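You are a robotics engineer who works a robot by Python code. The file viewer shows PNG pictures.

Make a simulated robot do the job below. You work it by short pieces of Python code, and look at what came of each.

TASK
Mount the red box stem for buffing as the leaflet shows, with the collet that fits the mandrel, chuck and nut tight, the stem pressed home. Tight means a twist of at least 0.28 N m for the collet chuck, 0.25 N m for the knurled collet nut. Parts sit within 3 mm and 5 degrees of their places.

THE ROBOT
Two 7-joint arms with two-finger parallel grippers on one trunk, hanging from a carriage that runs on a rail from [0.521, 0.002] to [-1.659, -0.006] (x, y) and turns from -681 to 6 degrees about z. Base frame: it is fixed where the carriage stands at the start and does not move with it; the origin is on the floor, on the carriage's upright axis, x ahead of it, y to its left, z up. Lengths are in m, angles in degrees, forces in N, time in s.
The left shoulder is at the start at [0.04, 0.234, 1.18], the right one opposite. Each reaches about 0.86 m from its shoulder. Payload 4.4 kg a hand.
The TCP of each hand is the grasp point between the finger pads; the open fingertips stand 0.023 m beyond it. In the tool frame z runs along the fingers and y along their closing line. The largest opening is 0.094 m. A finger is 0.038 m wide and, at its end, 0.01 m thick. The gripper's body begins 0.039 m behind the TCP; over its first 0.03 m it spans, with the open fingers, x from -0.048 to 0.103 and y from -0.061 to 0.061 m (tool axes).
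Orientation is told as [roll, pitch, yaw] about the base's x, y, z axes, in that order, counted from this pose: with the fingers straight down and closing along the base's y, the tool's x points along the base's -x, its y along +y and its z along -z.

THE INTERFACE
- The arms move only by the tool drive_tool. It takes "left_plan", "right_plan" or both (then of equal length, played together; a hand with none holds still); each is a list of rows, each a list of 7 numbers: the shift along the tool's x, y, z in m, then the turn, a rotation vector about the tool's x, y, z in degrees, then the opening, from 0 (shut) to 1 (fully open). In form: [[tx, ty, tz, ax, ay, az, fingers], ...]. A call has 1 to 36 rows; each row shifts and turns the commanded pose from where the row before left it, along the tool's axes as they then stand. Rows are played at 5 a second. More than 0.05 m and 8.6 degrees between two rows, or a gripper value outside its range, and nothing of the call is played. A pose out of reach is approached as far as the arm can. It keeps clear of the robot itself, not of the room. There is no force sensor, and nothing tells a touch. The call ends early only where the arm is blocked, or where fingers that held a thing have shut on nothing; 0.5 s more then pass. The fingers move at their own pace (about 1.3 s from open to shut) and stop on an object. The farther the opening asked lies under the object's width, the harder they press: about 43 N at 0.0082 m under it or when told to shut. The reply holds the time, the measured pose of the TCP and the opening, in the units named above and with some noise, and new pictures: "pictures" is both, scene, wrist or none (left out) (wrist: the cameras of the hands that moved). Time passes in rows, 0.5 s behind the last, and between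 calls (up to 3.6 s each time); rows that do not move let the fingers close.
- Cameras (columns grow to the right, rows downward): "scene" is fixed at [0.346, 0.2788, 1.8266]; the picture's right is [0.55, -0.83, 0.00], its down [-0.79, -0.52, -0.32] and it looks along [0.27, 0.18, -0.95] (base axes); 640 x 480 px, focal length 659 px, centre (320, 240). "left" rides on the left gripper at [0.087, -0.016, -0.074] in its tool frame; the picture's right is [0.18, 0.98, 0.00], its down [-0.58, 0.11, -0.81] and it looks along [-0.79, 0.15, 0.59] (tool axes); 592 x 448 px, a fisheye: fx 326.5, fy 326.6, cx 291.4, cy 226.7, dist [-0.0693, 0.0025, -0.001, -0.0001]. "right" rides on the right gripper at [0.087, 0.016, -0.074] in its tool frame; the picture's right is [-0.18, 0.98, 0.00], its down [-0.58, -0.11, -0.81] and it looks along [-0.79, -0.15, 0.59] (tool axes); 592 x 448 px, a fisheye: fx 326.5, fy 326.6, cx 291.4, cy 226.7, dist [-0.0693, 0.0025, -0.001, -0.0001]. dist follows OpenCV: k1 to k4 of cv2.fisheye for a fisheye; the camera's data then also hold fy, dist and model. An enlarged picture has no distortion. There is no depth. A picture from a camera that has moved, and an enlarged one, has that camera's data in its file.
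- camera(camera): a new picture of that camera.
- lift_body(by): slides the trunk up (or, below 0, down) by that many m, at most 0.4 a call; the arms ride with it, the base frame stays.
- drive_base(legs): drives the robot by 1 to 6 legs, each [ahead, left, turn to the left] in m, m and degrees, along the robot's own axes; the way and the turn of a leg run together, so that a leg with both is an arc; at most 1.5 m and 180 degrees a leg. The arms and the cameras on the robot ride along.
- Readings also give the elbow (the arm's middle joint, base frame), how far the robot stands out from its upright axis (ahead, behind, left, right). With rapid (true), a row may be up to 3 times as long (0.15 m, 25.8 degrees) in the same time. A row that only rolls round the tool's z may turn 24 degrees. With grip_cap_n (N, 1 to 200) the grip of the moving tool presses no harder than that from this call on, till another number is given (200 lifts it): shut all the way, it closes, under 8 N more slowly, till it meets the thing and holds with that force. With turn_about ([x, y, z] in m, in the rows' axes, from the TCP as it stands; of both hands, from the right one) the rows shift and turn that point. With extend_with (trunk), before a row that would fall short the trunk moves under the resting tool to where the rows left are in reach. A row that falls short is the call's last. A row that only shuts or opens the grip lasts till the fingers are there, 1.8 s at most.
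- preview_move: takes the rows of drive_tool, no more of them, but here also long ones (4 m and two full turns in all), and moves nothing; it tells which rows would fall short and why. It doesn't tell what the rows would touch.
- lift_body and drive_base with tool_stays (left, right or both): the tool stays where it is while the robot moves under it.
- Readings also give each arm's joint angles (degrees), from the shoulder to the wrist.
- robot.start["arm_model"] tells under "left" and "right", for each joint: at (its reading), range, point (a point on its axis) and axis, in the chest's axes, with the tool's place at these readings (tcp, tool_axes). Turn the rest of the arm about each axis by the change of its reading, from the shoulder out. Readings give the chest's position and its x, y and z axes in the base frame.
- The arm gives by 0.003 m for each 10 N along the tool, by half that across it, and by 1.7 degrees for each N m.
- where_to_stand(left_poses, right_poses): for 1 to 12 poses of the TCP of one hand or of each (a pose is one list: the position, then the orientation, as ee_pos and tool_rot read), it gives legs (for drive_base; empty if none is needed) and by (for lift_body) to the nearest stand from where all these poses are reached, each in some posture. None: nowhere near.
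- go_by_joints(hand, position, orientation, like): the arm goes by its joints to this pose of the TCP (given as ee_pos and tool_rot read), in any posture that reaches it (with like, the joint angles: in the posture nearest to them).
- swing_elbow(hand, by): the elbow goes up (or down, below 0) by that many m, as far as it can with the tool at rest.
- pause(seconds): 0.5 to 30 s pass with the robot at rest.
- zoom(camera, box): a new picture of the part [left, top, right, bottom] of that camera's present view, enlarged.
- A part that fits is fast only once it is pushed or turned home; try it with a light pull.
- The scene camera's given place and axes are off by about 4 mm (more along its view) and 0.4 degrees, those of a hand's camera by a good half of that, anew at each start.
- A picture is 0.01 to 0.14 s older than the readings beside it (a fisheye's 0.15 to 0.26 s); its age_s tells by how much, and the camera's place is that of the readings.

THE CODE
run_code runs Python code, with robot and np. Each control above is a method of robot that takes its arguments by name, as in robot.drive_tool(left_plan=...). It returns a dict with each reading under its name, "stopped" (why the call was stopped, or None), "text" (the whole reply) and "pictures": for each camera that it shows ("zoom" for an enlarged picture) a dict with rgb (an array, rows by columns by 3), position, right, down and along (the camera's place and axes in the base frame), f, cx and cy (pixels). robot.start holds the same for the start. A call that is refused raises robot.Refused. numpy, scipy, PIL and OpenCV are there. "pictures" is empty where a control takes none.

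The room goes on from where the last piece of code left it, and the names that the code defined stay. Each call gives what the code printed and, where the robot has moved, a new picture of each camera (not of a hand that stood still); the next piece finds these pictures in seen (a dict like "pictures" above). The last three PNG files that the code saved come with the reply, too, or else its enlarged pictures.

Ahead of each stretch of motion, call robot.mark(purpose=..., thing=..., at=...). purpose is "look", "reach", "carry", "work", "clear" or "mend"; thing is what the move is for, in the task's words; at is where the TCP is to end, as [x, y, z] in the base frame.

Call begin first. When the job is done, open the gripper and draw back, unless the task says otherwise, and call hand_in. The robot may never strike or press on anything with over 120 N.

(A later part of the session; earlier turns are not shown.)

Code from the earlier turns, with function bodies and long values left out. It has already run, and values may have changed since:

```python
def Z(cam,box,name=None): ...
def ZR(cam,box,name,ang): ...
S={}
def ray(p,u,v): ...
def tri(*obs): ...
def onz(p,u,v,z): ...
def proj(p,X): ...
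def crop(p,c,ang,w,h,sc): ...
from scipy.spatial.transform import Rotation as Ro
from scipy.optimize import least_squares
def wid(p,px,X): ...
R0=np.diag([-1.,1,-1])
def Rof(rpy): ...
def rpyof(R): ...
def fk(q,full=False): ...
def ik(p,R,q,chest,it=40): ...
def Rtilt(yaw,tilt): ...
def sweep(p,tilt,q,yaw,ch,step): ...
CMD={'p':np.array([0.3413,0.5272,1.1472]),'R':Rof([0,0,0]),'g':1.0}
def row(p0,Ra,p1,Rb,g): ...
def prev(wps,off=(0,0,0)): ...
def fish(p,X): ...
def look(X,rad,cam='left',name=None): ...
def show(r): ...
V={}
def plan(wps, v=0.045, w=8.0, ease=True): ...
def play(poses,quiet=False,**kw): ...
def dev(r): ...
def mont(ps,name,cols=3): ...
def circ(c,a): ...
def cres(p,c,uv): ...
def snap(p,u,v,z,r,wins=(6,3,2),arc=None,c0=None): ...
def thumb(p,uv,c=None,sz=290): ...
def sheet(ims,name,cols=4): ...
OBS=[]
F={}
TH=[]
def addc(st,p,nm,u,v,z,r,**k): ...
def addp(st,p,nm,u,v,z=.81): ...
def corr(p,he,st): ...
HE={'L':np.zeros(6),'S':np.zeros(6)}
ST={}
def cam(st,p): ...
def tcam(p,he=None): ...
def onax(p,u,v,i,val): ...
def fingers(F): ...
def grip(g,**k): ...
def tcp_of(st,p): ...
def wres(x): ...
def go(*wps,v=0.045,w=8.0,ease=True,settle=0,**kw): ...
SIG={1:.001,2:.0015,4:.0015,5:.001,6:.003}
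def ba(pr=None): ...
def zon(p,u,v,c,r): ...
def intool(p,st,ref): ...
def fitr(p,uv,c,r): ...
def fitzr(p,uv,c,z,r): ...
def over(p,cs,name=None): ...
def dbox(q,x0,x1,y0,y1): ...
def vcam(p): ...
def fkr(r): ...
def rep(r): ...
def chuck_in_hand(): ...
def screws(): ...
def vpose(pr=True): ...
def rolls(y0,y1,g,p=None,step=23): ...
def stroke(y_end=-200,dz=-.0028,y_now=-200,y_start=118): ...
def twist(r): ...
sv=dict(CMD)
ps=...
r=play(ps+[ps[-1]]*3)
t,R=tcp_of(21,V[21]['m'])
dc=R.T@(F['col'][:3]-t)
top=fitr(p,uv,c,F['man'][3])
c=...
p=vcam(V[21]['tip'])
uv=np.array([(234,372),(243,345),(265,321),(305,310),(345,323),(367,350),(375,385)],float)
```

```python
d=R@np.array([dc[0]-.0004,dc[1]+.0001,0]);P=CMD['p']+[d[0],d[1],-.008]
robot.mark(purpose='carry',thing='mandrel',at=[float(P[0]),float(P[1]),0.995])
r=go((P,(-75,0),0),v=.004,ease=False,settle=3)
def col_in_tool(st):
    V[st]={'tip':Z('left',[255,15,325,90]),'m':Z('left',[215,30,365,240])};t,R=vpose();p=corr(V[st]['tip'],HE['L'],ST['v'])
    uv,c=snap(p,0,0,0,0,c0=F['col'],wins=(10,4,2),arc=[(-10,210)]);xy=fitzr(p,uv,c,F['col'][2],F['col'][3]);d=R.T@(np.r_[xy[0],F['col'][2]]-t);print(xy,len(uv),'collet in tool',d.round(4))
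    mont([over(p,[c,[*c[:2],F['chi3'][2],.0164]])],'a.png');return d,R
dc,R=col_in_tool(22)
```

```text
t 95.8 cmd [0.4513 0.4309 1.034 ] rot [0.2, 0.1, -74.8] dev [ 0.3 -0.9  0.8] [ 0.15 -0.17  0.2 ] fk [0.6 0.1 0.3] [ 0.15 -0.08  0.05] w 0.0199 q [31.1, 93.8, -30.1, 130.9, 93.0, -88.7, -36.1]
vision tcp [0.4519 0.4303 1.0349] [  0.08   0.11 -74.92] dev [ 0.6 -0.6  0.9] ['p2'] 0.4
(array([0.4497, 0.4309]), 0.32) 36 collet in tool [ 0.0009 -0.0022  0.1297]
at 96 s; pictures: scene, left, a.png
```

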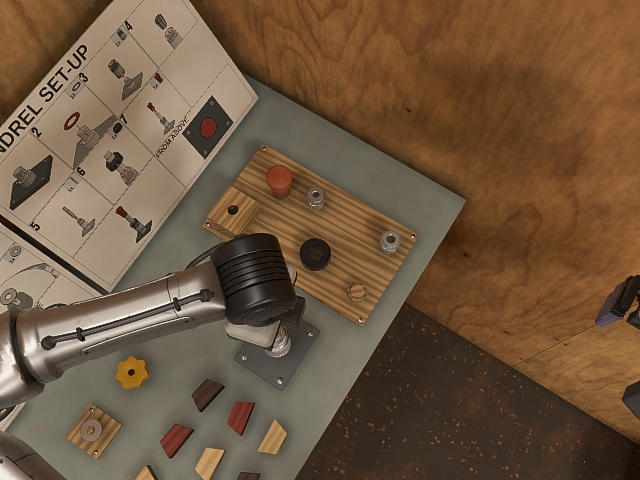

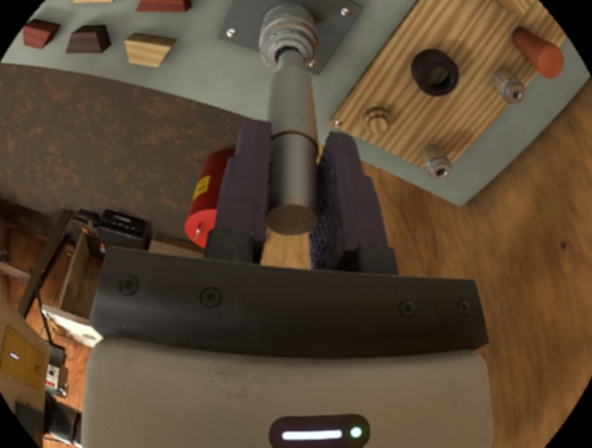

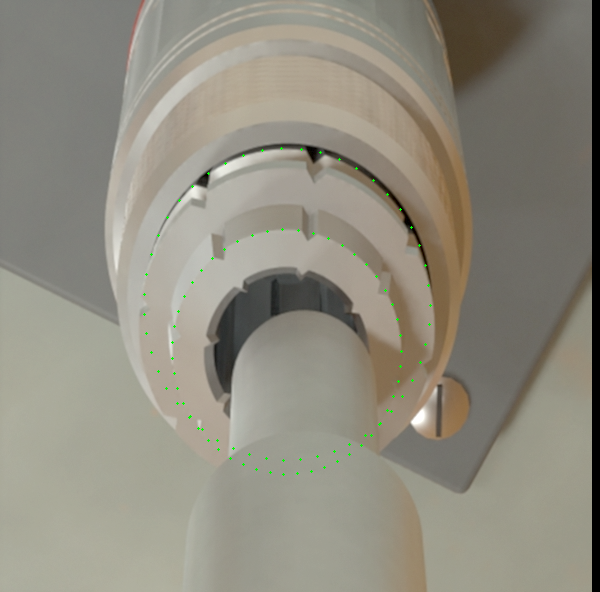

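```python
d=R@np.array([dc[0]-.0006,dc[1]+.0001,0]);P=CMD['p']+[d[0]*.9,d[1]*.9,-.002]
r=go((P,(-75,0),0),v=.002,ease=False,settle=3)
dc,R=col_in_tool(23)
```

```text
t 96.9 cmd [0.4495 0.4307 1.032 ] rot [0.2, 0.1, -74.8] dev [-0.4 -0.8  0.5] [ 0.15 -0.17  0.2 ] fk [0.2 1.  0.1] [ 0.24 -0.03  0.14] w 0.0199 q [30.8, 94.5, -30.6, 131.2, 92.9, -87.8, -36.1]
vision tcp [0.4498 0.4308 1.0322] [  0.14   0.18 -74.99] dev [0.3 0.1 0.2] ['p2'] 0.4
(array([0.4494, 0.4315]), 0.27) 36 collet in tool [ 0.0004 -0.0005  0.127 ]
at 97 s; pictures: scene, a.png
```

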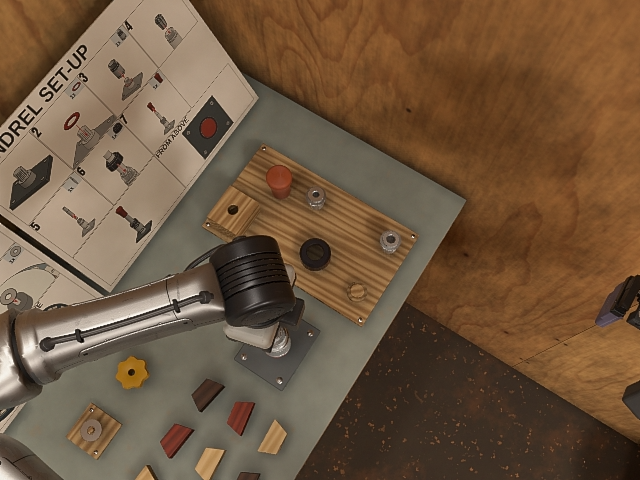

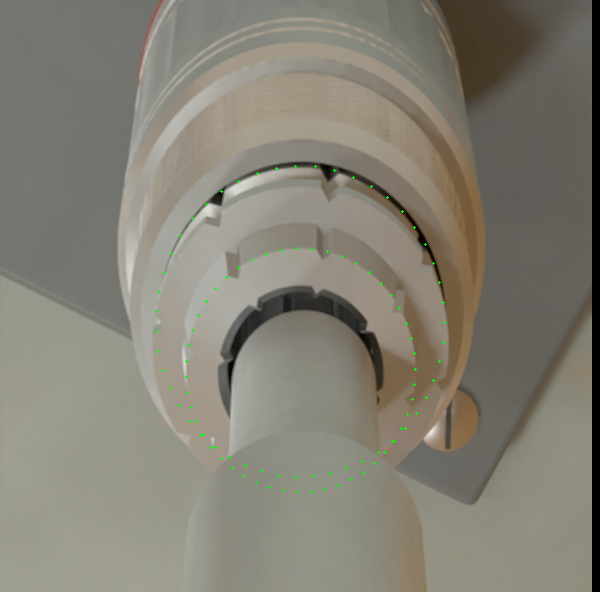

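```python
robot.mark(purpose='carry',thing='mandrel',at=[0.4492,0.4306,0.9915])
r=go(([.4492,.4306,1.0305],(-75,0),0),([.4492,.4306,1.022],(-75,0),0),v=.0025,ease=False)
if dev(r)[0][2]<4.5:
    r=go(([.4492,.4306,.9915],(-75,0),0),v=.005,ease=False,settle=3)
vpose()
V[24]={'tip':Z('left',[250,30,335,125]),'m':Z('left',[215,30,365,240])};mont([V[24]['tip'],V[24]['m']],'a.png')
p=vcam(V[24]['m']);uv,c=snap(p,302,544,.007,.0088,wins=(8,3,2));print('top',(R0@fitr(p,uv,c,F['man'][3])).round(4))
```

```text
t 98.3 cmd [0.4492 0.4306 1.022 ] rot [0.1, 0.2, -74.8] dev [ 0.8  0.8 -0.8] [ 0.22 -0.04  0.2 ] fk [ 1.3  0.7 -0.8] [0.2  0.05 0.02] w 0.0199 q [29.9, 94.1, -31.6, 131.1, 91.5, -86.6, -36.1]
t 100.4 cmd [0.4492 0.4306 0.9915] rot [-0.2, 0.0, -75.0] dev [0.8 1.3 4.8] [-0.05  0.19  0.  ] fk [1.4 1.4 5.2] [-0.04  0.04  0.05] w 0.0199 q [27.7, 93.8, -34.1, 130.9, 88.5, -83.0, -36.0]
vision tcp [0.4502 0.4314 0.9978] [  0.    -0.06 -75.06] dev [1.  0.8 6.3] ['p1'] 0.6
top [ 0.0001 -0.     -0.0064]
at 100 s; pictures: scene, left, a.png
```

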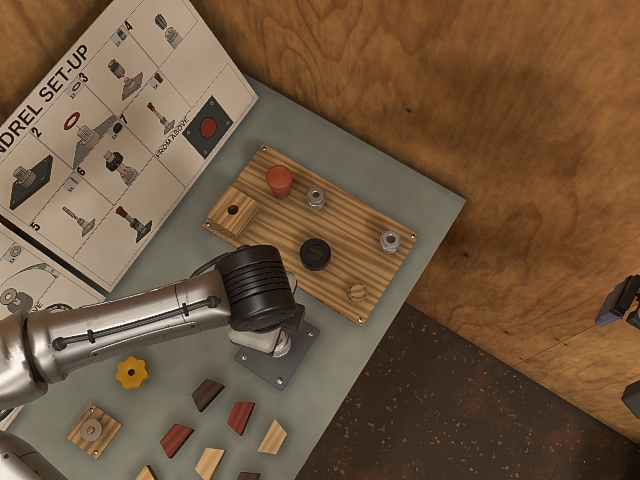

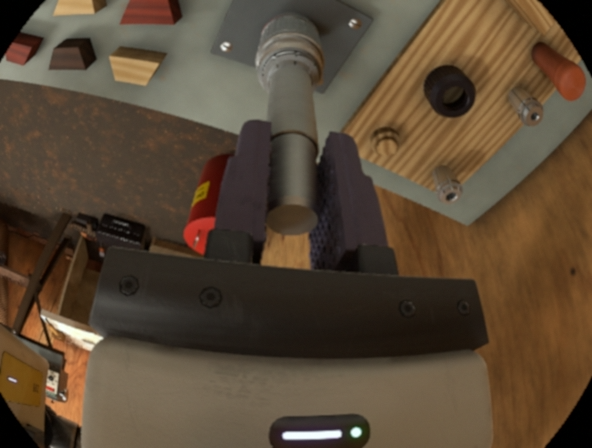

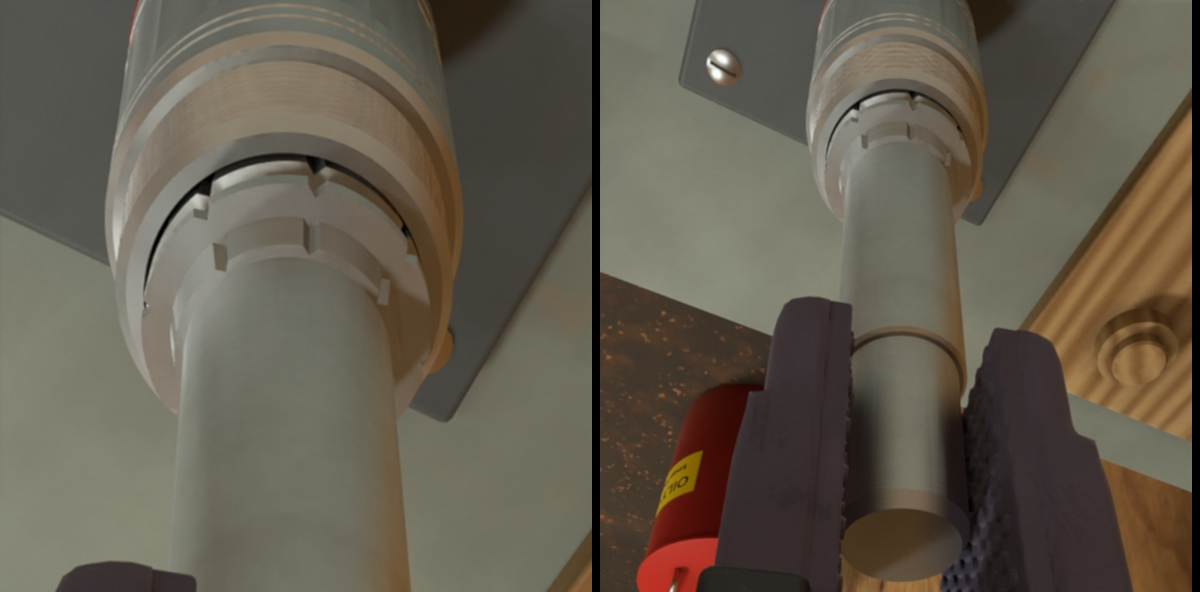

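```python
h21=intool(S['c21'],21,V[21]['m']);h8=intool(S['c8'],8,V[8]['c']);h7=intool(S['hand7'],7,V[7]['w']);h0=intool(S['hand'],0,V[0]['sp'])
print('box low corner',tri((h21,471,243),(h8,377,320),(h7,551,265),(h0,311,143)),'top corner',tri((h21,463,210),(h8,376,295)),'other',tri((h21,510,68),(h8,401,208)))
TI=52;U0=.005
def npose(c,z,yaw,u0=None):
    u0=U0 if u0 is None else u0
    return np.array([c[0]+u0*np.cos(np.radians(yaw)),c[1]+u0*np.sin(np.radians(yaw)),z]),Rtilt(yaw,TI)
N=F['nuti'];SP=F['col']
w=[([.4492,.4306,1.045],Rtilt(-75,0)),([.53,.44,1.03],Rtilt(-78,20)),npose(N,.89,-80),npose(N,.842,-80),npose(N,1.0,-80),npose(SP,1.06,-70),npose(SP,.925,-70)]
print(prev(w+[npose(SP,.92,y) for y in range(-90,-320,-20)]))
print(prev(w+[npose(SP,.92,y) for y in range(-50,100,20)]))
```

```text
box low corner (array([-0.047 , -0.0149, -0.0451]), [0.0011, 0.0006, 0.0004, 0.0009]) top corner (array([-0.0465, -0.0124, -0.0647]), [0.0002, 0.0002]) other (array([-0.0478,  0.0137, -0.0845]), [0.0003, 0.0003])
left hand would fall short: row 10, 11, 12, 13 (row 10: joint 4 at its end (1 is at the shoulder); short by 0.002 m and 3.0 degrees; another posture of the arm reaches the last pose; with extend_with the robot looks for a place from which the rows are in reach)
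every row is in reach
at 100 s; pictures: scene
```

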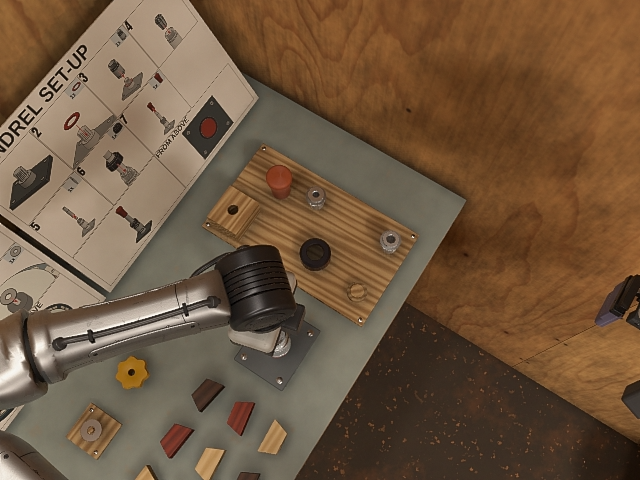

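```python
for dz in (0,.05,.1):
    print(dz)
    for a,b in((150,-110),(90,-230),(30,-270),(-40,-300)):
        up=list(np.linspace(-70,a,5)[1:]);dn=list(np.linspace(a,b,11)[1:]);ys=up+dn+dn[::-1][1:]+[a]
        print('  ',a,b,prev(w+[npose(SP,.92,y) for y in ys],(0,0,dz))[:170])
```

```text
0
   150 -110 every row is in reach
   90 -230 left hand would fall short: row 18, 19, 20, 24, 25 (row 18: joint 4 at its end (1 is at the shoulder); short by 0.002 m and 7.0 degrees; another posture of the arm reache
   30 -270 left hand would fall short: row 17, 18, 19, 25, 26, 27 (row 17: joint 4 at its end (1 is at the shoulder); short by 0.003 m and 22.0 degrees; another posture of the arm r
   -40 -300 left hand would fall short: row 15, 16, 17, 27, 28, 29 (row 15: joint 4 at its end (1 is at the shoulder); short by 0.003 m and 16.0 degrees; another posture of the arm r
0.05
   150 -110 every row is in reach
   90 -230 every row is in reach
   30 -270 every row is in reach
   -40 -300 every row is in reach
0.1
   150 -110 left hand would fall short: row 11, 12, 31 (row 11: joint 3, 5 at its end (1 is at the shoulder); short by 0.002 m and 16.0 degrees; another posture of the arm reaches th
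   90 -230 left hand would fall short: row 21 (row 21: joint 5 at its end (1 is at the shoulder); short by 0.0 m and 3.0 degrees; another posture of the arm reaches the last pose; w
   30 -270 left hand would fall short: row 20, 29, 30, 31 (row 20: joint 5 at its end (1 is at the shoulder); short by 0.001 m and 13.0 degrees; another posture of the arm reaches t
   -40 -300 left hand would fall short: row 21, 22 (row 21: joint 1, 5 at its end (1 is at the shoulder); short by 0.004 m and 27.0 degrees; another posture of the arm reaches the la
at 100 s; pictures: scene
```

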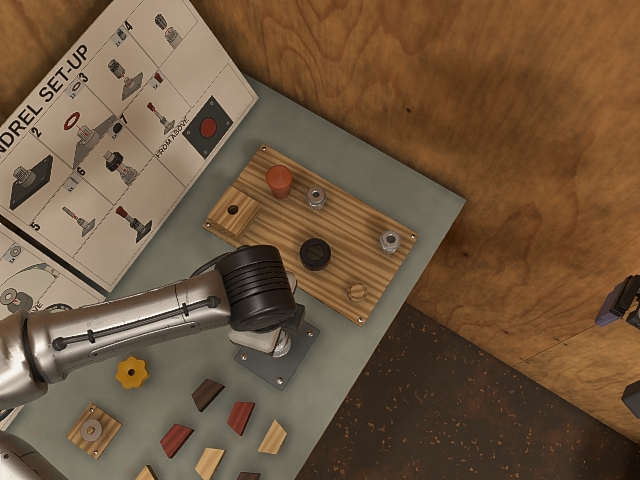

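```python
robot.mark(purpose='clear',thing='mandrel',at=[0.4492,0.4306,1.046])
P=np.array([.4492,.4306,.996]);r=play([(P,CMD['R'],0),(P,CMD['R'],.45)])
r=robot.lift_body(by=.05);CMD['p']=CMD['p']+[0,0,.05];rep(r);print(r['chest position'],r['stopped'])
assert abs(dev(r)[0]).max()<4
robot.mark(purpose='reach',thing='knurled collet nut',at=[float(x) for x in npose(N,.88,-80)[0]])
r=go(([.50,.44,1.045],(-76,8),.55),(*npose(N,.93,-80),.68),(*npose(N,.88,-80),.68),v=.035,settle=3)
V[25]={'n':look(N[:3]-[0,0,.005],.04,name='a.png'),'all':Z('left',[100,0,490,260],'b.png')}
```

```text
t 101.3 cmd [0.4492 0.4306 0.996 ] rot [-0.2, 0.0, -75.0] dev [ 1.4  1.2 -0.2] [-0.05  0.19  0.  ] fk [2.  1.6 0.4] [-0.04 -0.1   0.04] w 0.042 q [27.7, 93.8, -34.1, 130.8, 88.4, -82.9, -36.1]
t 102.5 cmd [0.4492 0.4306 1.046 ] rot [-0.2, 0.0, -75.0] dev [ 1.6  1.4 -0.3] [-0.05  0.19  0.  ] fk [-0.1  0.5  0.1] [-0.12  0.02 -0.04] w 0.042 q [28.8, 93.7, -35.1, 130.9, 88.5, -83.1, -36.1]
[0.1199, 0.0009, 1.2299] None
t 105.2 cmd [0.6022 0.4557 0.88  ] rot [-0.1, 51.9, -80.3] dev [ 2.1  0.9 -0.2] [-0.11  0.04 -0.22] fk [ 1.5  0.8 -0.2] [ 0.09  0.08 -0.28] w 0.0641 q [60.9, 51.7, -89.0, 90.6, 39.6, -110.9, -37.9]
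at 105 s; pictures: scene, right, left, a.png, b.png
```

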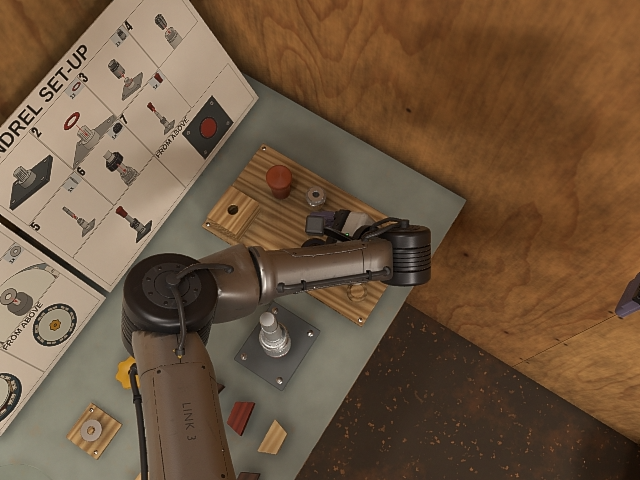

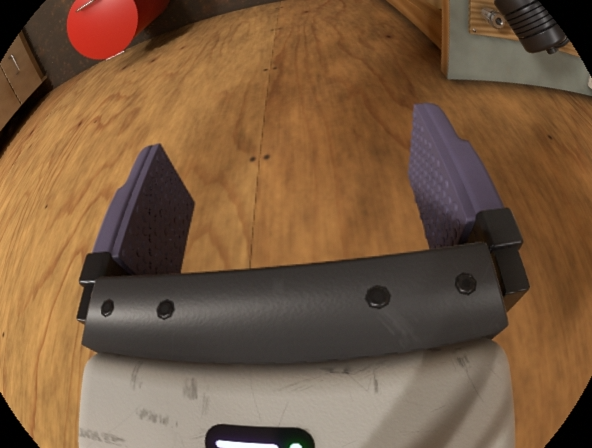

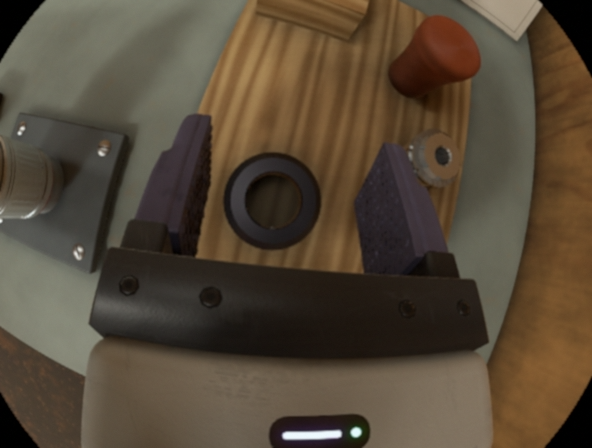

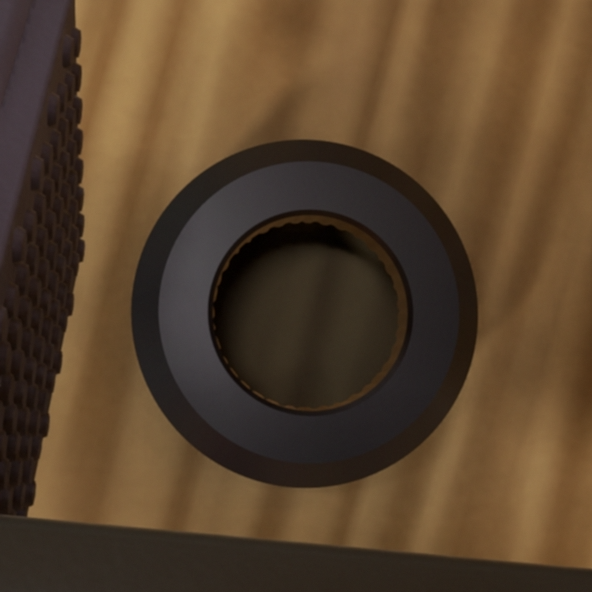

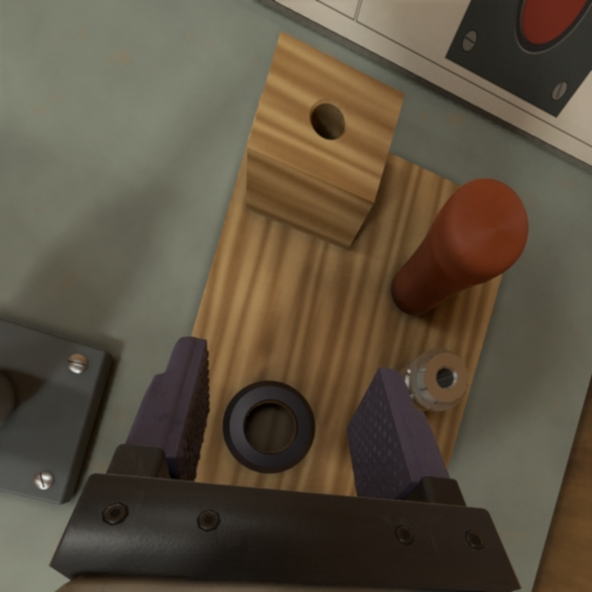

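```python
SIG[25]=.0009
addc(25,V[25]['n'],'nutf',309,312,.8345,.021,wins=(4,2));addc(9,V[9]['c'],'nutf',302,531,.8345,.021,wins=(4,2));addc(3,V[3]['nut'],'nutf',0,0,0,0,c0=[*(N[:3]+[.001,0,0]),.021],wins=(8,4,2))
addp(25,V[25]['all'],'p1',77,364);addp(25,V[25]['all'],'p2',43,481)
sheet(TH,'c.png');TH.clear();ba(['nutf','nuti','b1','p1'])
t,R=tcp_of(25,V[25]['n']);N=F['nutf'];want=npose(N,.8425,-80)[0];print(t.round(4),rpyof(R).round(2),want.round(4))
P=CMD['p']+want-t;print(P);assert np.abs((P-want)).max()<.004
print(prev([(P,CMD['R'])]))
robot.mark(purpose='reach',thing='knurled collet nut',at=[float(x) for x in P])
ps=plan([(P+[0,0,.025],CMD['R'],.66),(P,CMD['R'],.64)],v=.009)
r=play(ps+[ps[-1],(ps[-1][0],ps[-1][1],0.0)],grip_cap_n=30)
V[26]={'n':Z('left',[195,105,375,275],'a.png')}
```

```text
25 nutf 60 [0.6017 0.4597 0.8345 0.0212]
9 nutf 58 [0.5998 0.4572 0.8345 0.0215]
3 nutf 56 [0.6019 0.4606 0.8344 0.021 ]
HE [-0.7 -0.   0.1] [0.19 0.27 0.  ] sd [0.4 0.3 0.5] [0.07 0.1  0.09] cost 75.6 last stop [-0.2  0.3  0.2] [ 0.02  0.1  -0.09]
b1 [0.5529 0.3449 0.8114] [0.4 0.4 0.6] [('S', 1.0), (1, 0.8), (2, 0.9), (3, 0.4), (4, 0.2), (14, 0.7), (21, 0.3)]
p1 [0.4924 0.4647 0.8117] [0.4 0.3 0.5] [('S', 0.3), (0, 0.4), (2, 0.4), (4, 1.0), (5, 0.9), (6, 0.5), (7, 0.2), (11, 0.8), (25, 0.8)]
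nuti [0.6014 0.4606 0.8343 0.0137] [0.4 0.3 0.5 0. ] [('S', 0.3), (0, 0.4), (3, 0.5), (8, 0.4)]
nutf [0.6014 0.4606 0.835  0.0211] [0.4 0.4 0.5 0.1] [(25, 0.2), (9, 0.2), (3, 0.4)]
[0.6046 0.457  0.8798] [ -0.2   52.09 -80.51] [0.6023 0.4556 0.8425]
[0.5998898  0.45426753 0.84265862]
every row is in reach
t 108.3 cmd [0.5999 0.4543 0.8427] rot [-0.1, 51.9, -80.3] dev [ 0.9  0.1 -0.2] [-0.11  0.04 -0.22] fk [-0.3 -0.3  0.1] [ 0.05  0.14 -0.22] w 0.0494 q [57.7, 49.5, -89.6, 86.8, 38.2, -107.7, -36.4]
at 108 s; pictures: scene, left, c.png, a.png
```

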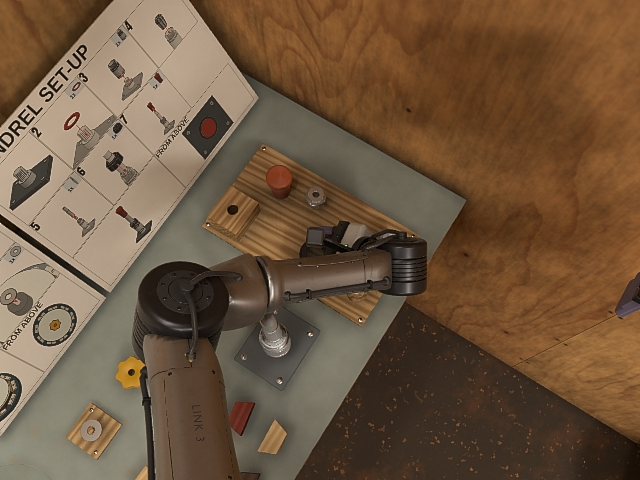

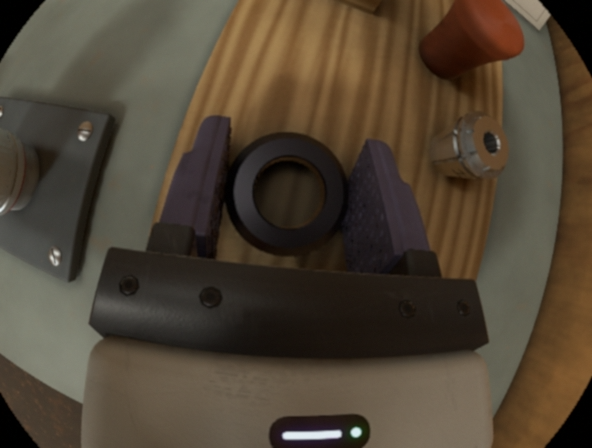

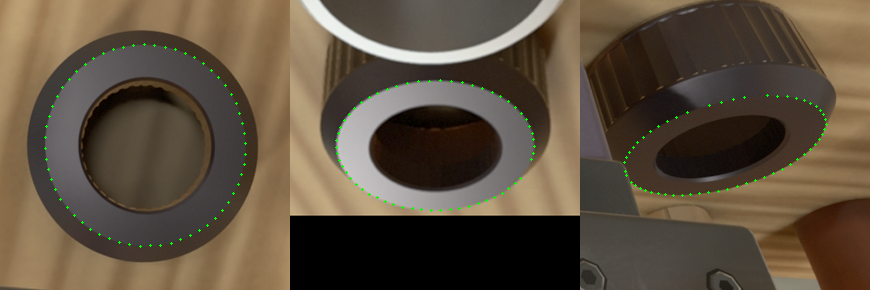

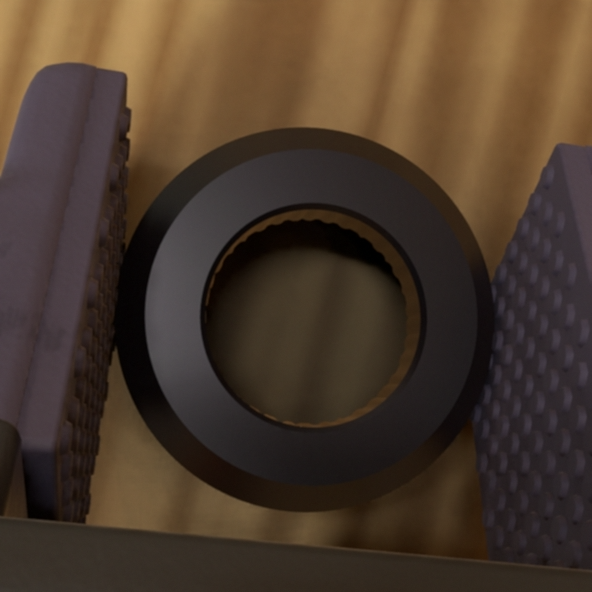

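```python
def ncam(p):
    q=tcam(p);q.update({k:Rtilt(0,TI)@q[k] for k in('position','right','down','along')});return q
def nut_in_hand(q=None,c0=None,wins=(8,4,2)):
    if q is None: q=Z('left',[195,105,375,275])
    p=ncam(q);uv,c=snap(p,311,316,-.0075,.0211,wins=wins,c0=c0);x=fitr(p,uv,c,F['nutf'][3]);print('nut top (u,y,v)',x.round(4),len(uv));return x,q
nh,_=nut_in_hand(V[26]['n']);U0=-nh[0]
ax=np.array([.449,.431]);P0=CMD['p'].copy()
wp=[(P0+[0,0,.04],Rtilt(-80,TI),0),(P0+[-.01,0,.19],Rtilt(-80,TI),0),(*npose([.53,.445],1.075,-80),0),(*npose(ax,1.07,-80),0),(*npose(ax,1.046,-80),0)]
tx=prev([(a,b) for a,b,c in wp]+[npose(ax,.925,-80)]);print(tx);assert 'every' in tx
robot.mark(purpose='carry',thing='knurled collet nut',at=[float(x) for x in wp[-1][0]])
r=go(*wp,v=.03,settle=3);print(r['left_elbow'])
nh,q=nut_in_hand();V[27]={'n':q};mont([q],'a.png')
```

```text
nut top (u,y,v) [-0.0057 -0.0001 -0.008 ] 60
every row is in reach
t 111.8 cmd [0.45   0.4254 1.046 ] rot [-0.1, 51.9, -80.3] dev [ 0.8  2.2 -0.2] [-0.11  0.04 -0.22] fk [ 0.9  1.  -0.5] [ 0.09  0.03 -0.22] w 0.0494 q [118.1, 62.0, -141.4, 134.7, 71.0, -113.8, -10.8]
[0.3425, 0.5586, 1.2999]
nut top (u,y,v) [-0.0057 -0.     -0.0081] 59
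at 112 s; pictures: scene, left, a.png
```

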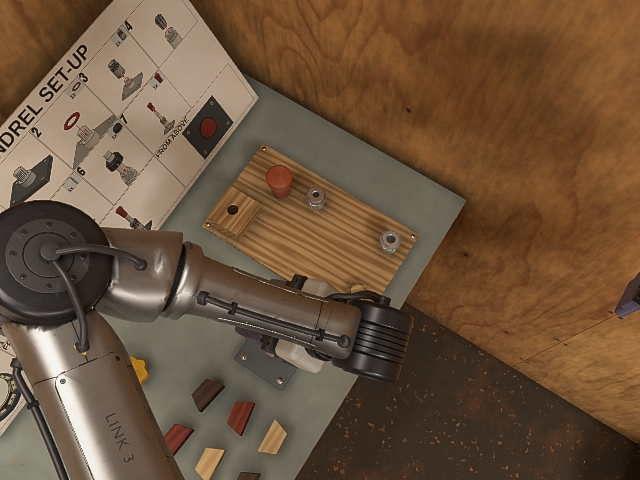

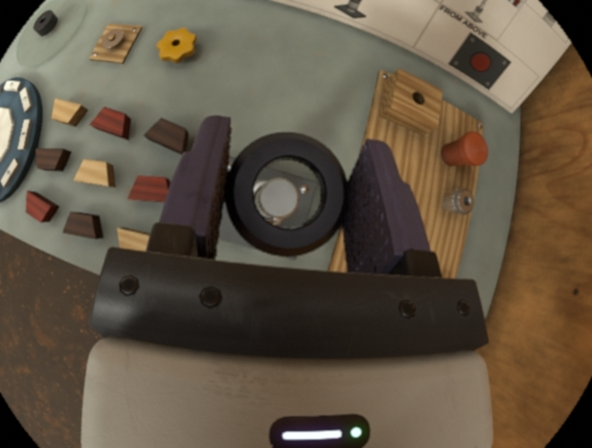

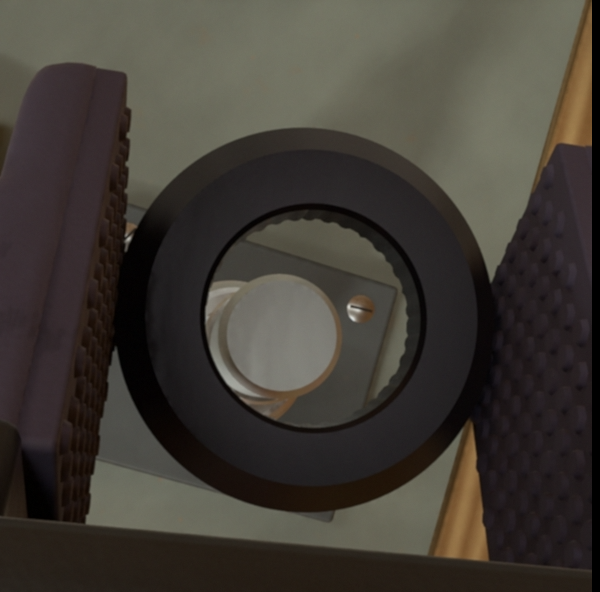

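```python
def man_in_hand(q,v,u=None,wins=(10,5,2)):
    p=ncam(q)
    uv,c=snap(p,*u,v,.0088,wins=(3,2)) if u else snap(p,0,0,0,0,c0=[-U0,0,v,.0088],wins=wins)
    x=fitr(p,uv,c,F['man'][3]);print('mandrel top (u,y,v)',x.round(4),len(uv),c.round(4));return x,over(p,[c])
m,_=man_in_hand(q,-.043,(282,334))
d=Ro.from_euler('z',-80,degrees=True).apply([m[0]-nh[0],m[1]-nh[1],0]);print(d.round(4));assert np.linalg.norm(d)<.004
ax=ax+d[:2]
print(prev([npose(ax,z,-80) for z in(1.0,.96,.92)]))
robot.mark(purpose='carry',thing='knurled collet nut',at=[float(x) for x in npose(ax,.925,-80)[0]])
r=go((*npose(ax,1.036,-80),0),(*npose(ax,.995,-80),0),v=.009,settle=2)
nh,q=nut_in_hand();mont([q],'a.png')
```

```text
mandrel top (u,y,v) [-0.0052 -0.0003 -0.0419] 59 [-0.0052 -0.0002 -0.043   0.0089]
[-0.0002 -0.0005  0.    ]
every row is in reach
t 113.9 cmd [0.4498 0.4249 0.995 ] rot [0.0, 51.9, -80.2] dev [-0.3 -0.3 -0.8] [-0.1  -0.02 -0.2 ] fk [ 0.5 -0.  -0.1] [ 0.01  0.02 -0.31] w 0.0494 q [109.7, 59.3, -142.2, 131.8, 66.6, -109.2, -6.7]
nut top (u,y,v) [-0.0056 -0.     -0.0081] 59
at 114 s; pictures: scene, left, a.png
```

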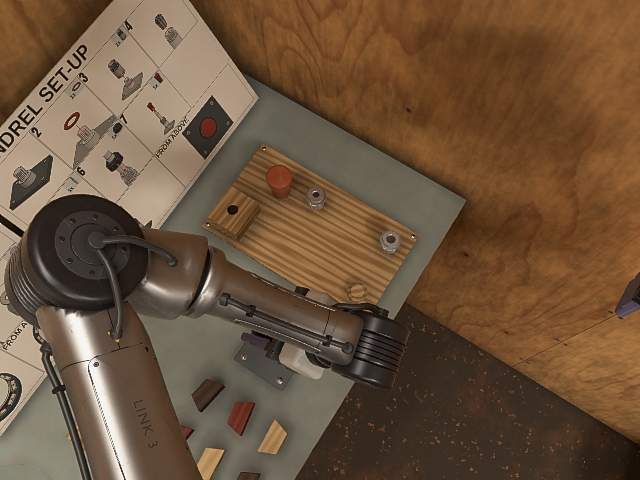

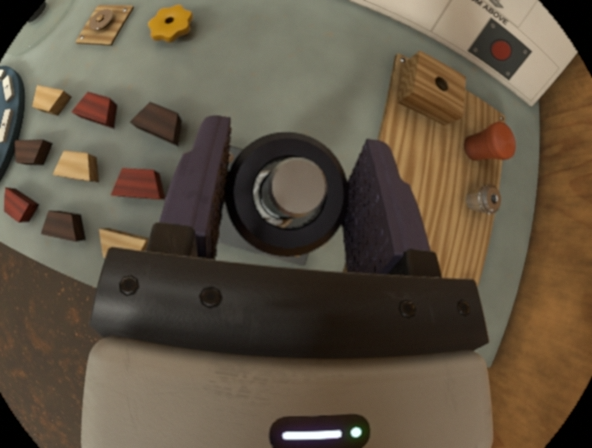

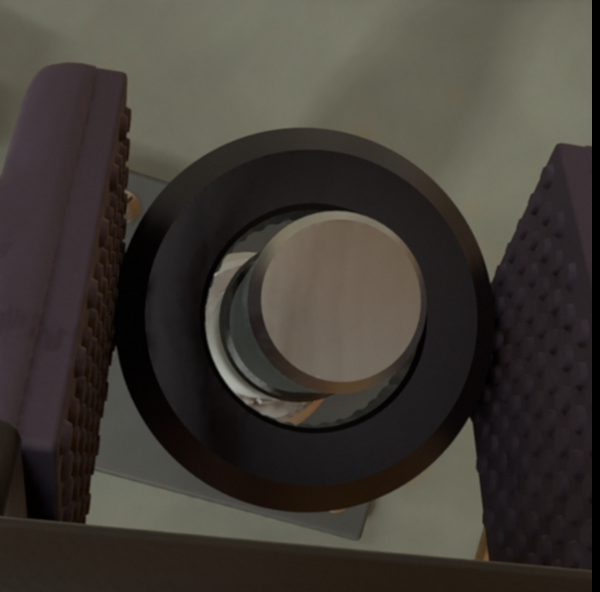

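```python
m,_=man_in_hand(q,.008,(341,301))
d=Ro.from_euler('z',-80,degrees=True).apply([m[0]-nh[0],m[1]-nh[1],0]);print(d.round(4));assert np.linalg.norm(d)<.002
ax=ax+d[:2]*.7
r=go((*npose(ax,.988,-80),0),(*npose(ax,.933,-80),0),v=.009,settle=2)
q=Z('left',[200,50,500,275]);V[28]={'n':q}
m,im=man_in_hand(q,.0705,wins=(16,8,3,2));mont([im],'a.png');vpose()
```

```text
mandrel top (u,y,v) [-0.0065  0.0003  0.0088] 58 [-0.0066  0.0004  0.008   0.0089]
[0.0002 0.0009 0.    ]
t 116.4 cmd [0.4499 0.4255 0.933 ] rot [-0.1, 51.9, -80.2] dev [ 1.1 -0.1 -1.2] [-0.11  0.04 -0.12] fk [ 1.5 -0.4 -0.2] [ 0.04 -0.01 -0.23] w 0.0494 q [98.1, 56.5, -140.4, 126.0, 61.2, -104.9, -3.5]
mandrel top (u,y,v) [-0.0063 -0.0006  0.0705] 57 [-0.0063 -0.0006  0.0705  0.0088]
vision tcp [0.4509 0.4252 0.9317] [ -0.2   52.05 -80.31] dev [ 1.  -0.2 -1.3] [] 0.0
at 116 s; pictures: scene, left, a.png
```

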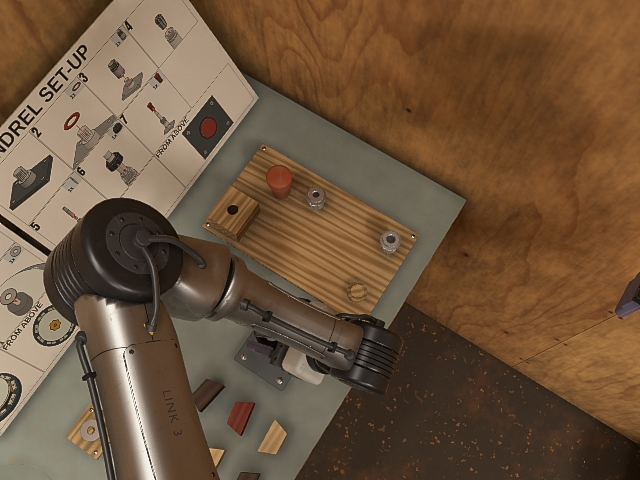

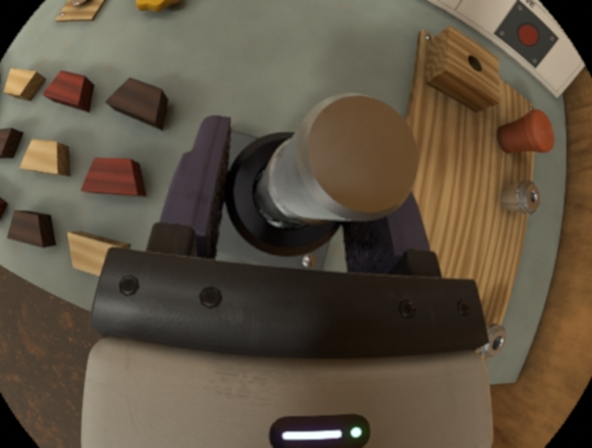

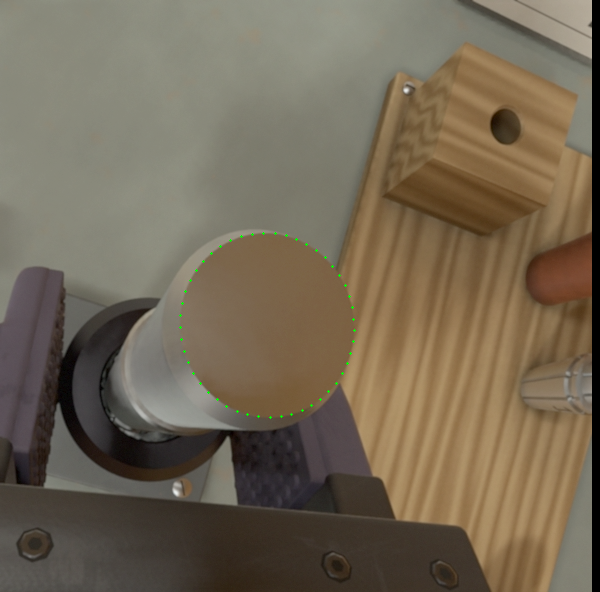

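```python
d=Ro.from_euler('z',-80,degrees=True).apply([m[0]-nh[0],m[1]-nh[1],0]);ax=ax+d[:2]*.8;print(ax)
r=go((*npose(ax,.930,-80),0),(*npose(ax,.9205,-80),0),v=.003,ease=False,settle=3)
def gauge(v,name='a.png'):
    q=Z('left',[200,20,560,275]);p=ncam(q);best=None
    for dv in(0,-.002,.002,-.004,.004):
        try: uv,c=snap(p,0,0,0,0,c0=[-U0,0,v+dv,.0088],wins=(10,5,2))
        except Exception: continue
        x=fitr(p,uv,c,F['man'][3])
        if abs(x[1])<.0018 and(best is None or len(uv)>best[0]): best=(len(uv),x,c)
    print('mandrel top (u,y,v)',best[1].round(4),best[0])
    q2=Z('left',[195,105,375,275]);p2=ncam(q2);uv,c=snap(p2,0,0,0,0,c0=[-U0,0,-.008,.0211],wins=(8,4,2),arc=[(-170,30)]);x=fitr(p2,uv,c,F['nutf'][3]);print('nut top',x.round(4),len(uv),'below mandrel top',round(best[1][2]-x[2],4))
    mont([over(p,[best[2]]),over(p2,[c])],name);return best[1],x
m,nh2=gauge(.081)
```

```text
[0.44838317 0.43156433]
t 118.1 cmd [0.4494 0.426  0.9205] rot [-0.1, 52.0, -80.2] dev [0.2 0.8 2.1] [-0.01  0.06 -0.12] fk [ 0.5 -0.2  1. ] [ 0.12  0.06 -0.28] w 0.0494 q [94.2, 57.5, -137.1, 125.1, 59.3, -106.1, -4.2]
mandrel top (u,y,v) [-0.0055  0.0001  0.0816] 51
nut top [-0.0057 -0.0001 -0.0084] 40 below mandrel top 0.0901
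at 118 s; pictures: scene, left, a.png
```

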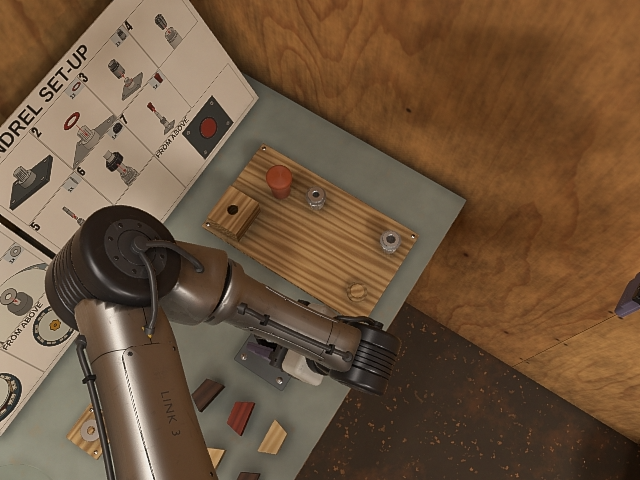

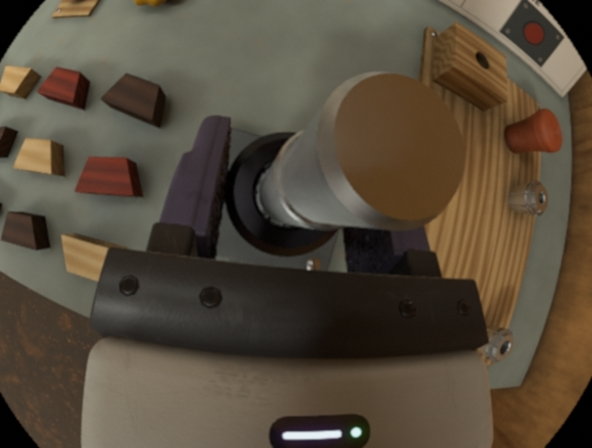

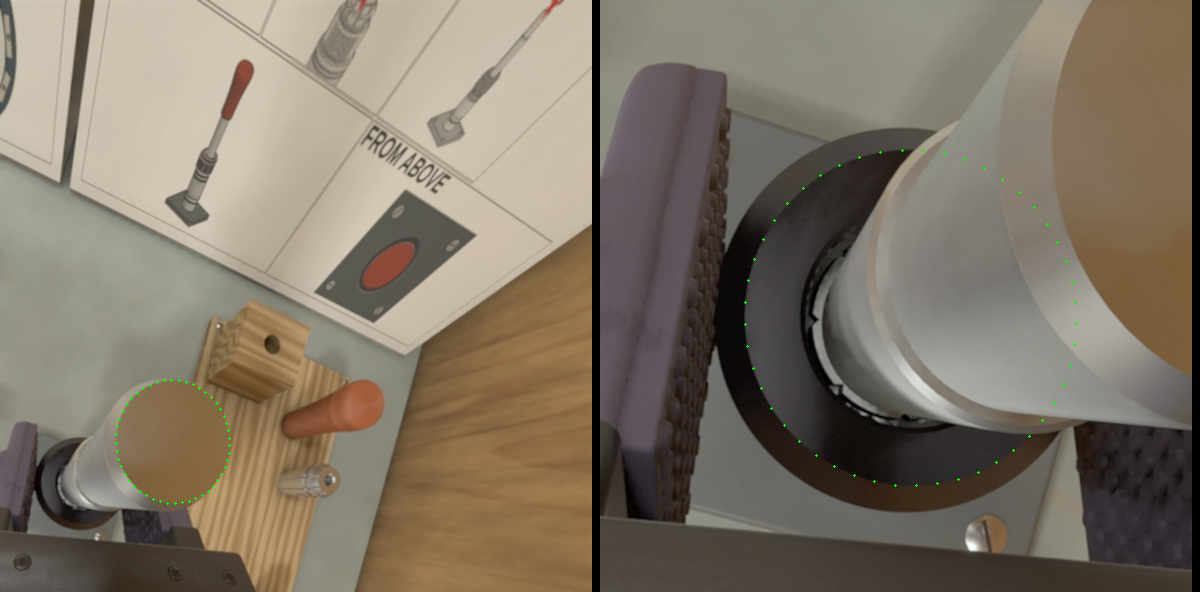

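```python
def swing(y0,y1,z0,z1,g,step=8.3):
    n=int(np.ceil(abs(y1-y0)/step))+1;st=np.ones(n)
    if n>3: st[0]=st[-1]=.5
    return [(*npose(ax,z0+(z1-z0)*s,y0+(y1-y0)*s),g) for s in np.cumsum(st)/st.sum()]
for e in(-240,-270,-300,-340): print(e,prev([x[:2] for x in swing(-80,e,.9195,.9185,0)])[:230])
for e,b in((-240,0),(-270,0),(-270,60),(-300,0),(-240,90),(-200,120)):
    ys=list(np.linspace(-80,e,12)[1:])+list(np.linspace(e,b,20)[1:]);print(e,b,prev([npose(ax,.919,y) for y in ys])[:200])
```

```text
-240 every row is in reach
-270 every row is in reach
-300 every row is in reach
-340 every row is in reach
-240 0 every row is in reach
-270 0 every row is in reach
-270 60 every row is in reach
-300 0 every row is in reach
-240 90 every row is in reach
-200 120 every row is in reach
at 118 s; pictures: scene
```

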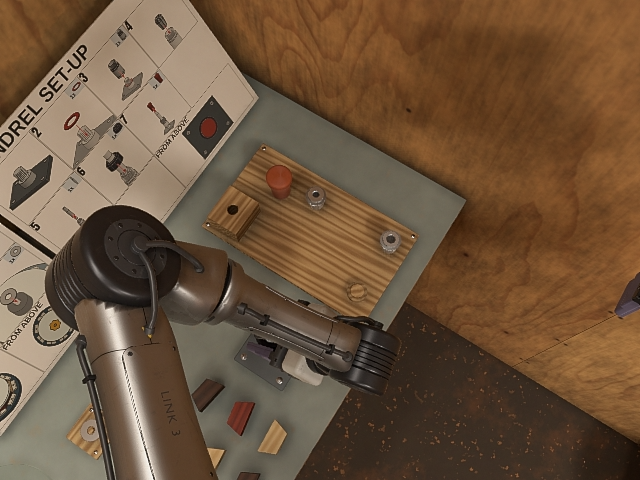

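```python
robot.mark(purpose='work',thing='knurled collet nut',at=[float(x) for x in npose(ax,.919,-190)[0]])
ps=swing(-80,-190,.9196,.919,0);r=play(ps+[ps[-1]]*2);print(r['left_elbow'],r['chest position'])
m,nh2=gauge(.082)
```

```text
t 121.6 cmd [0.4428 0.4326 0.919 ] rot [0.1, 52.3, 169.9] dev [ 2.3 -0.6  1.6] [-0.11 -0.28 -0.18] fk [ 1.2 -1.1  1.3] [-0.08 -0.25 -0.27] w 0.0494 q [67.0, 99.9, -116.6, 132.6, -23.5, -26.5, -81.1]
[0.1215, 0.608, 1.2331] [0.1211, 0.0003, 1.2283]
mandrel top (u,y,v) [-0.0064  0.      0.0823] 58
nut top [-0.0056 -0.0001 -0.0084] 37 below mandrel top 0.0906
at 122 s; pictures: scene, left, a.png
```

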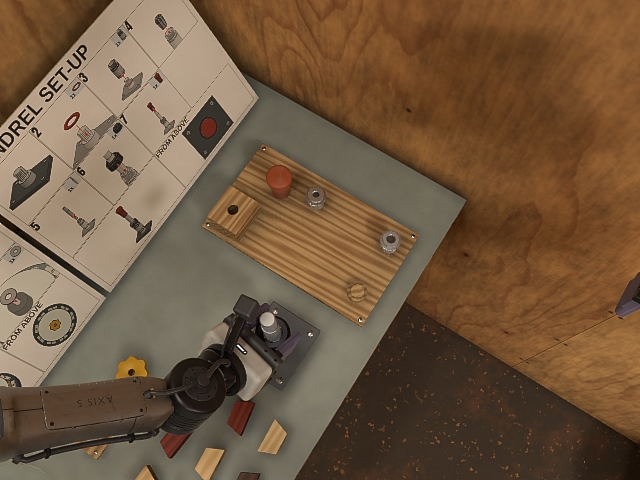

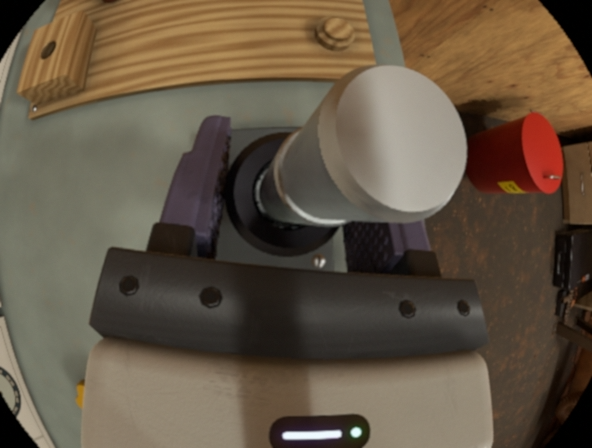

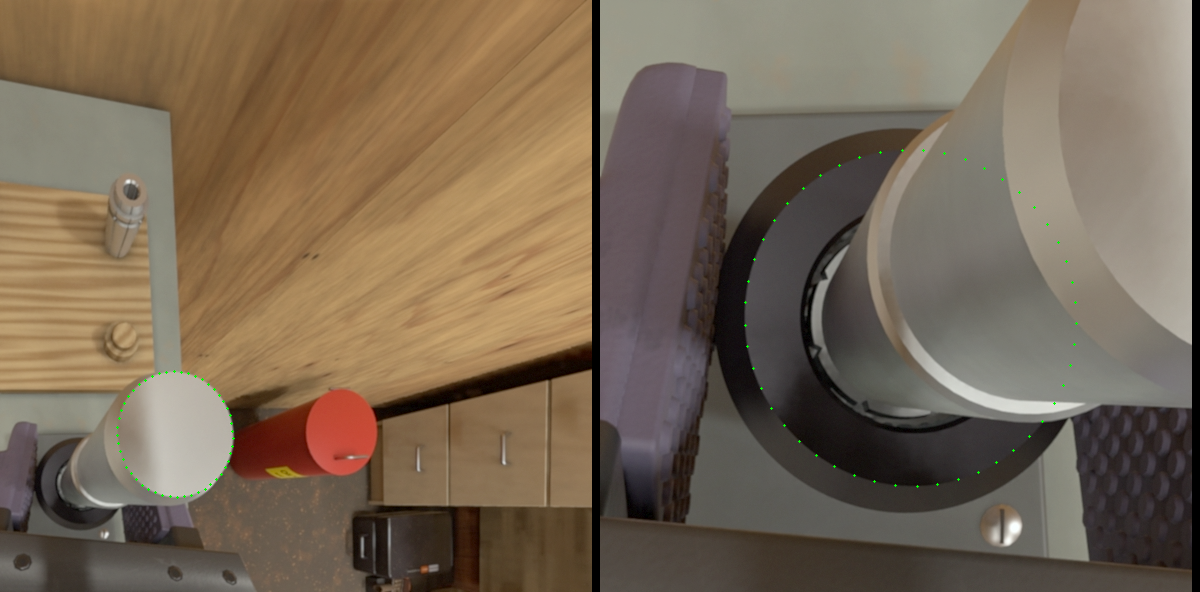

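```python
ps=swing(-190,-310,.919,.9188,0);print(prev([x[:2] for x in ps]))
robot.mark(purpose='work',thing='knurled collet nut',at=[float(x) for x in ps[-1][0]])
r=play(ps+[ps[-1]]*2);print(r['left_elbow'],r['chest position'])
m,nh2=gauge(.0826)
ys=list(np.linspace(-310,-30,18)[1:])+list(np.linspace(-30,-310,18)[1:]);print(prev([npose(ax,.919,y) for y in ys])[:200])
```

```text
every row is in reach
t 125.3 cmd [0.452  0.4359 0.9188] rot [0.2, 52.3, 49.9] dev [1.4 0.2 1.8] [-0.15  0.29 -0.26] fk [1.8 0.2 2.4] [-0.17  0.22 -0.21] w 0.0494 q [85.3, 76.2, -120.0, 94.1, -46.1, 83.5, -129.0]
[0.2747, 0.5922, 1.2063] [0.1213, 0.0015, 1.231]
mandrel top (u,y,v) [-0.0062 -0.0006  0.0828] 58
nut top [-0.0057 -0.     -0.0081] 39 below mandrel top 0.0909
every row is in reach
at 125 s; pictures: scene, left, a.png
```

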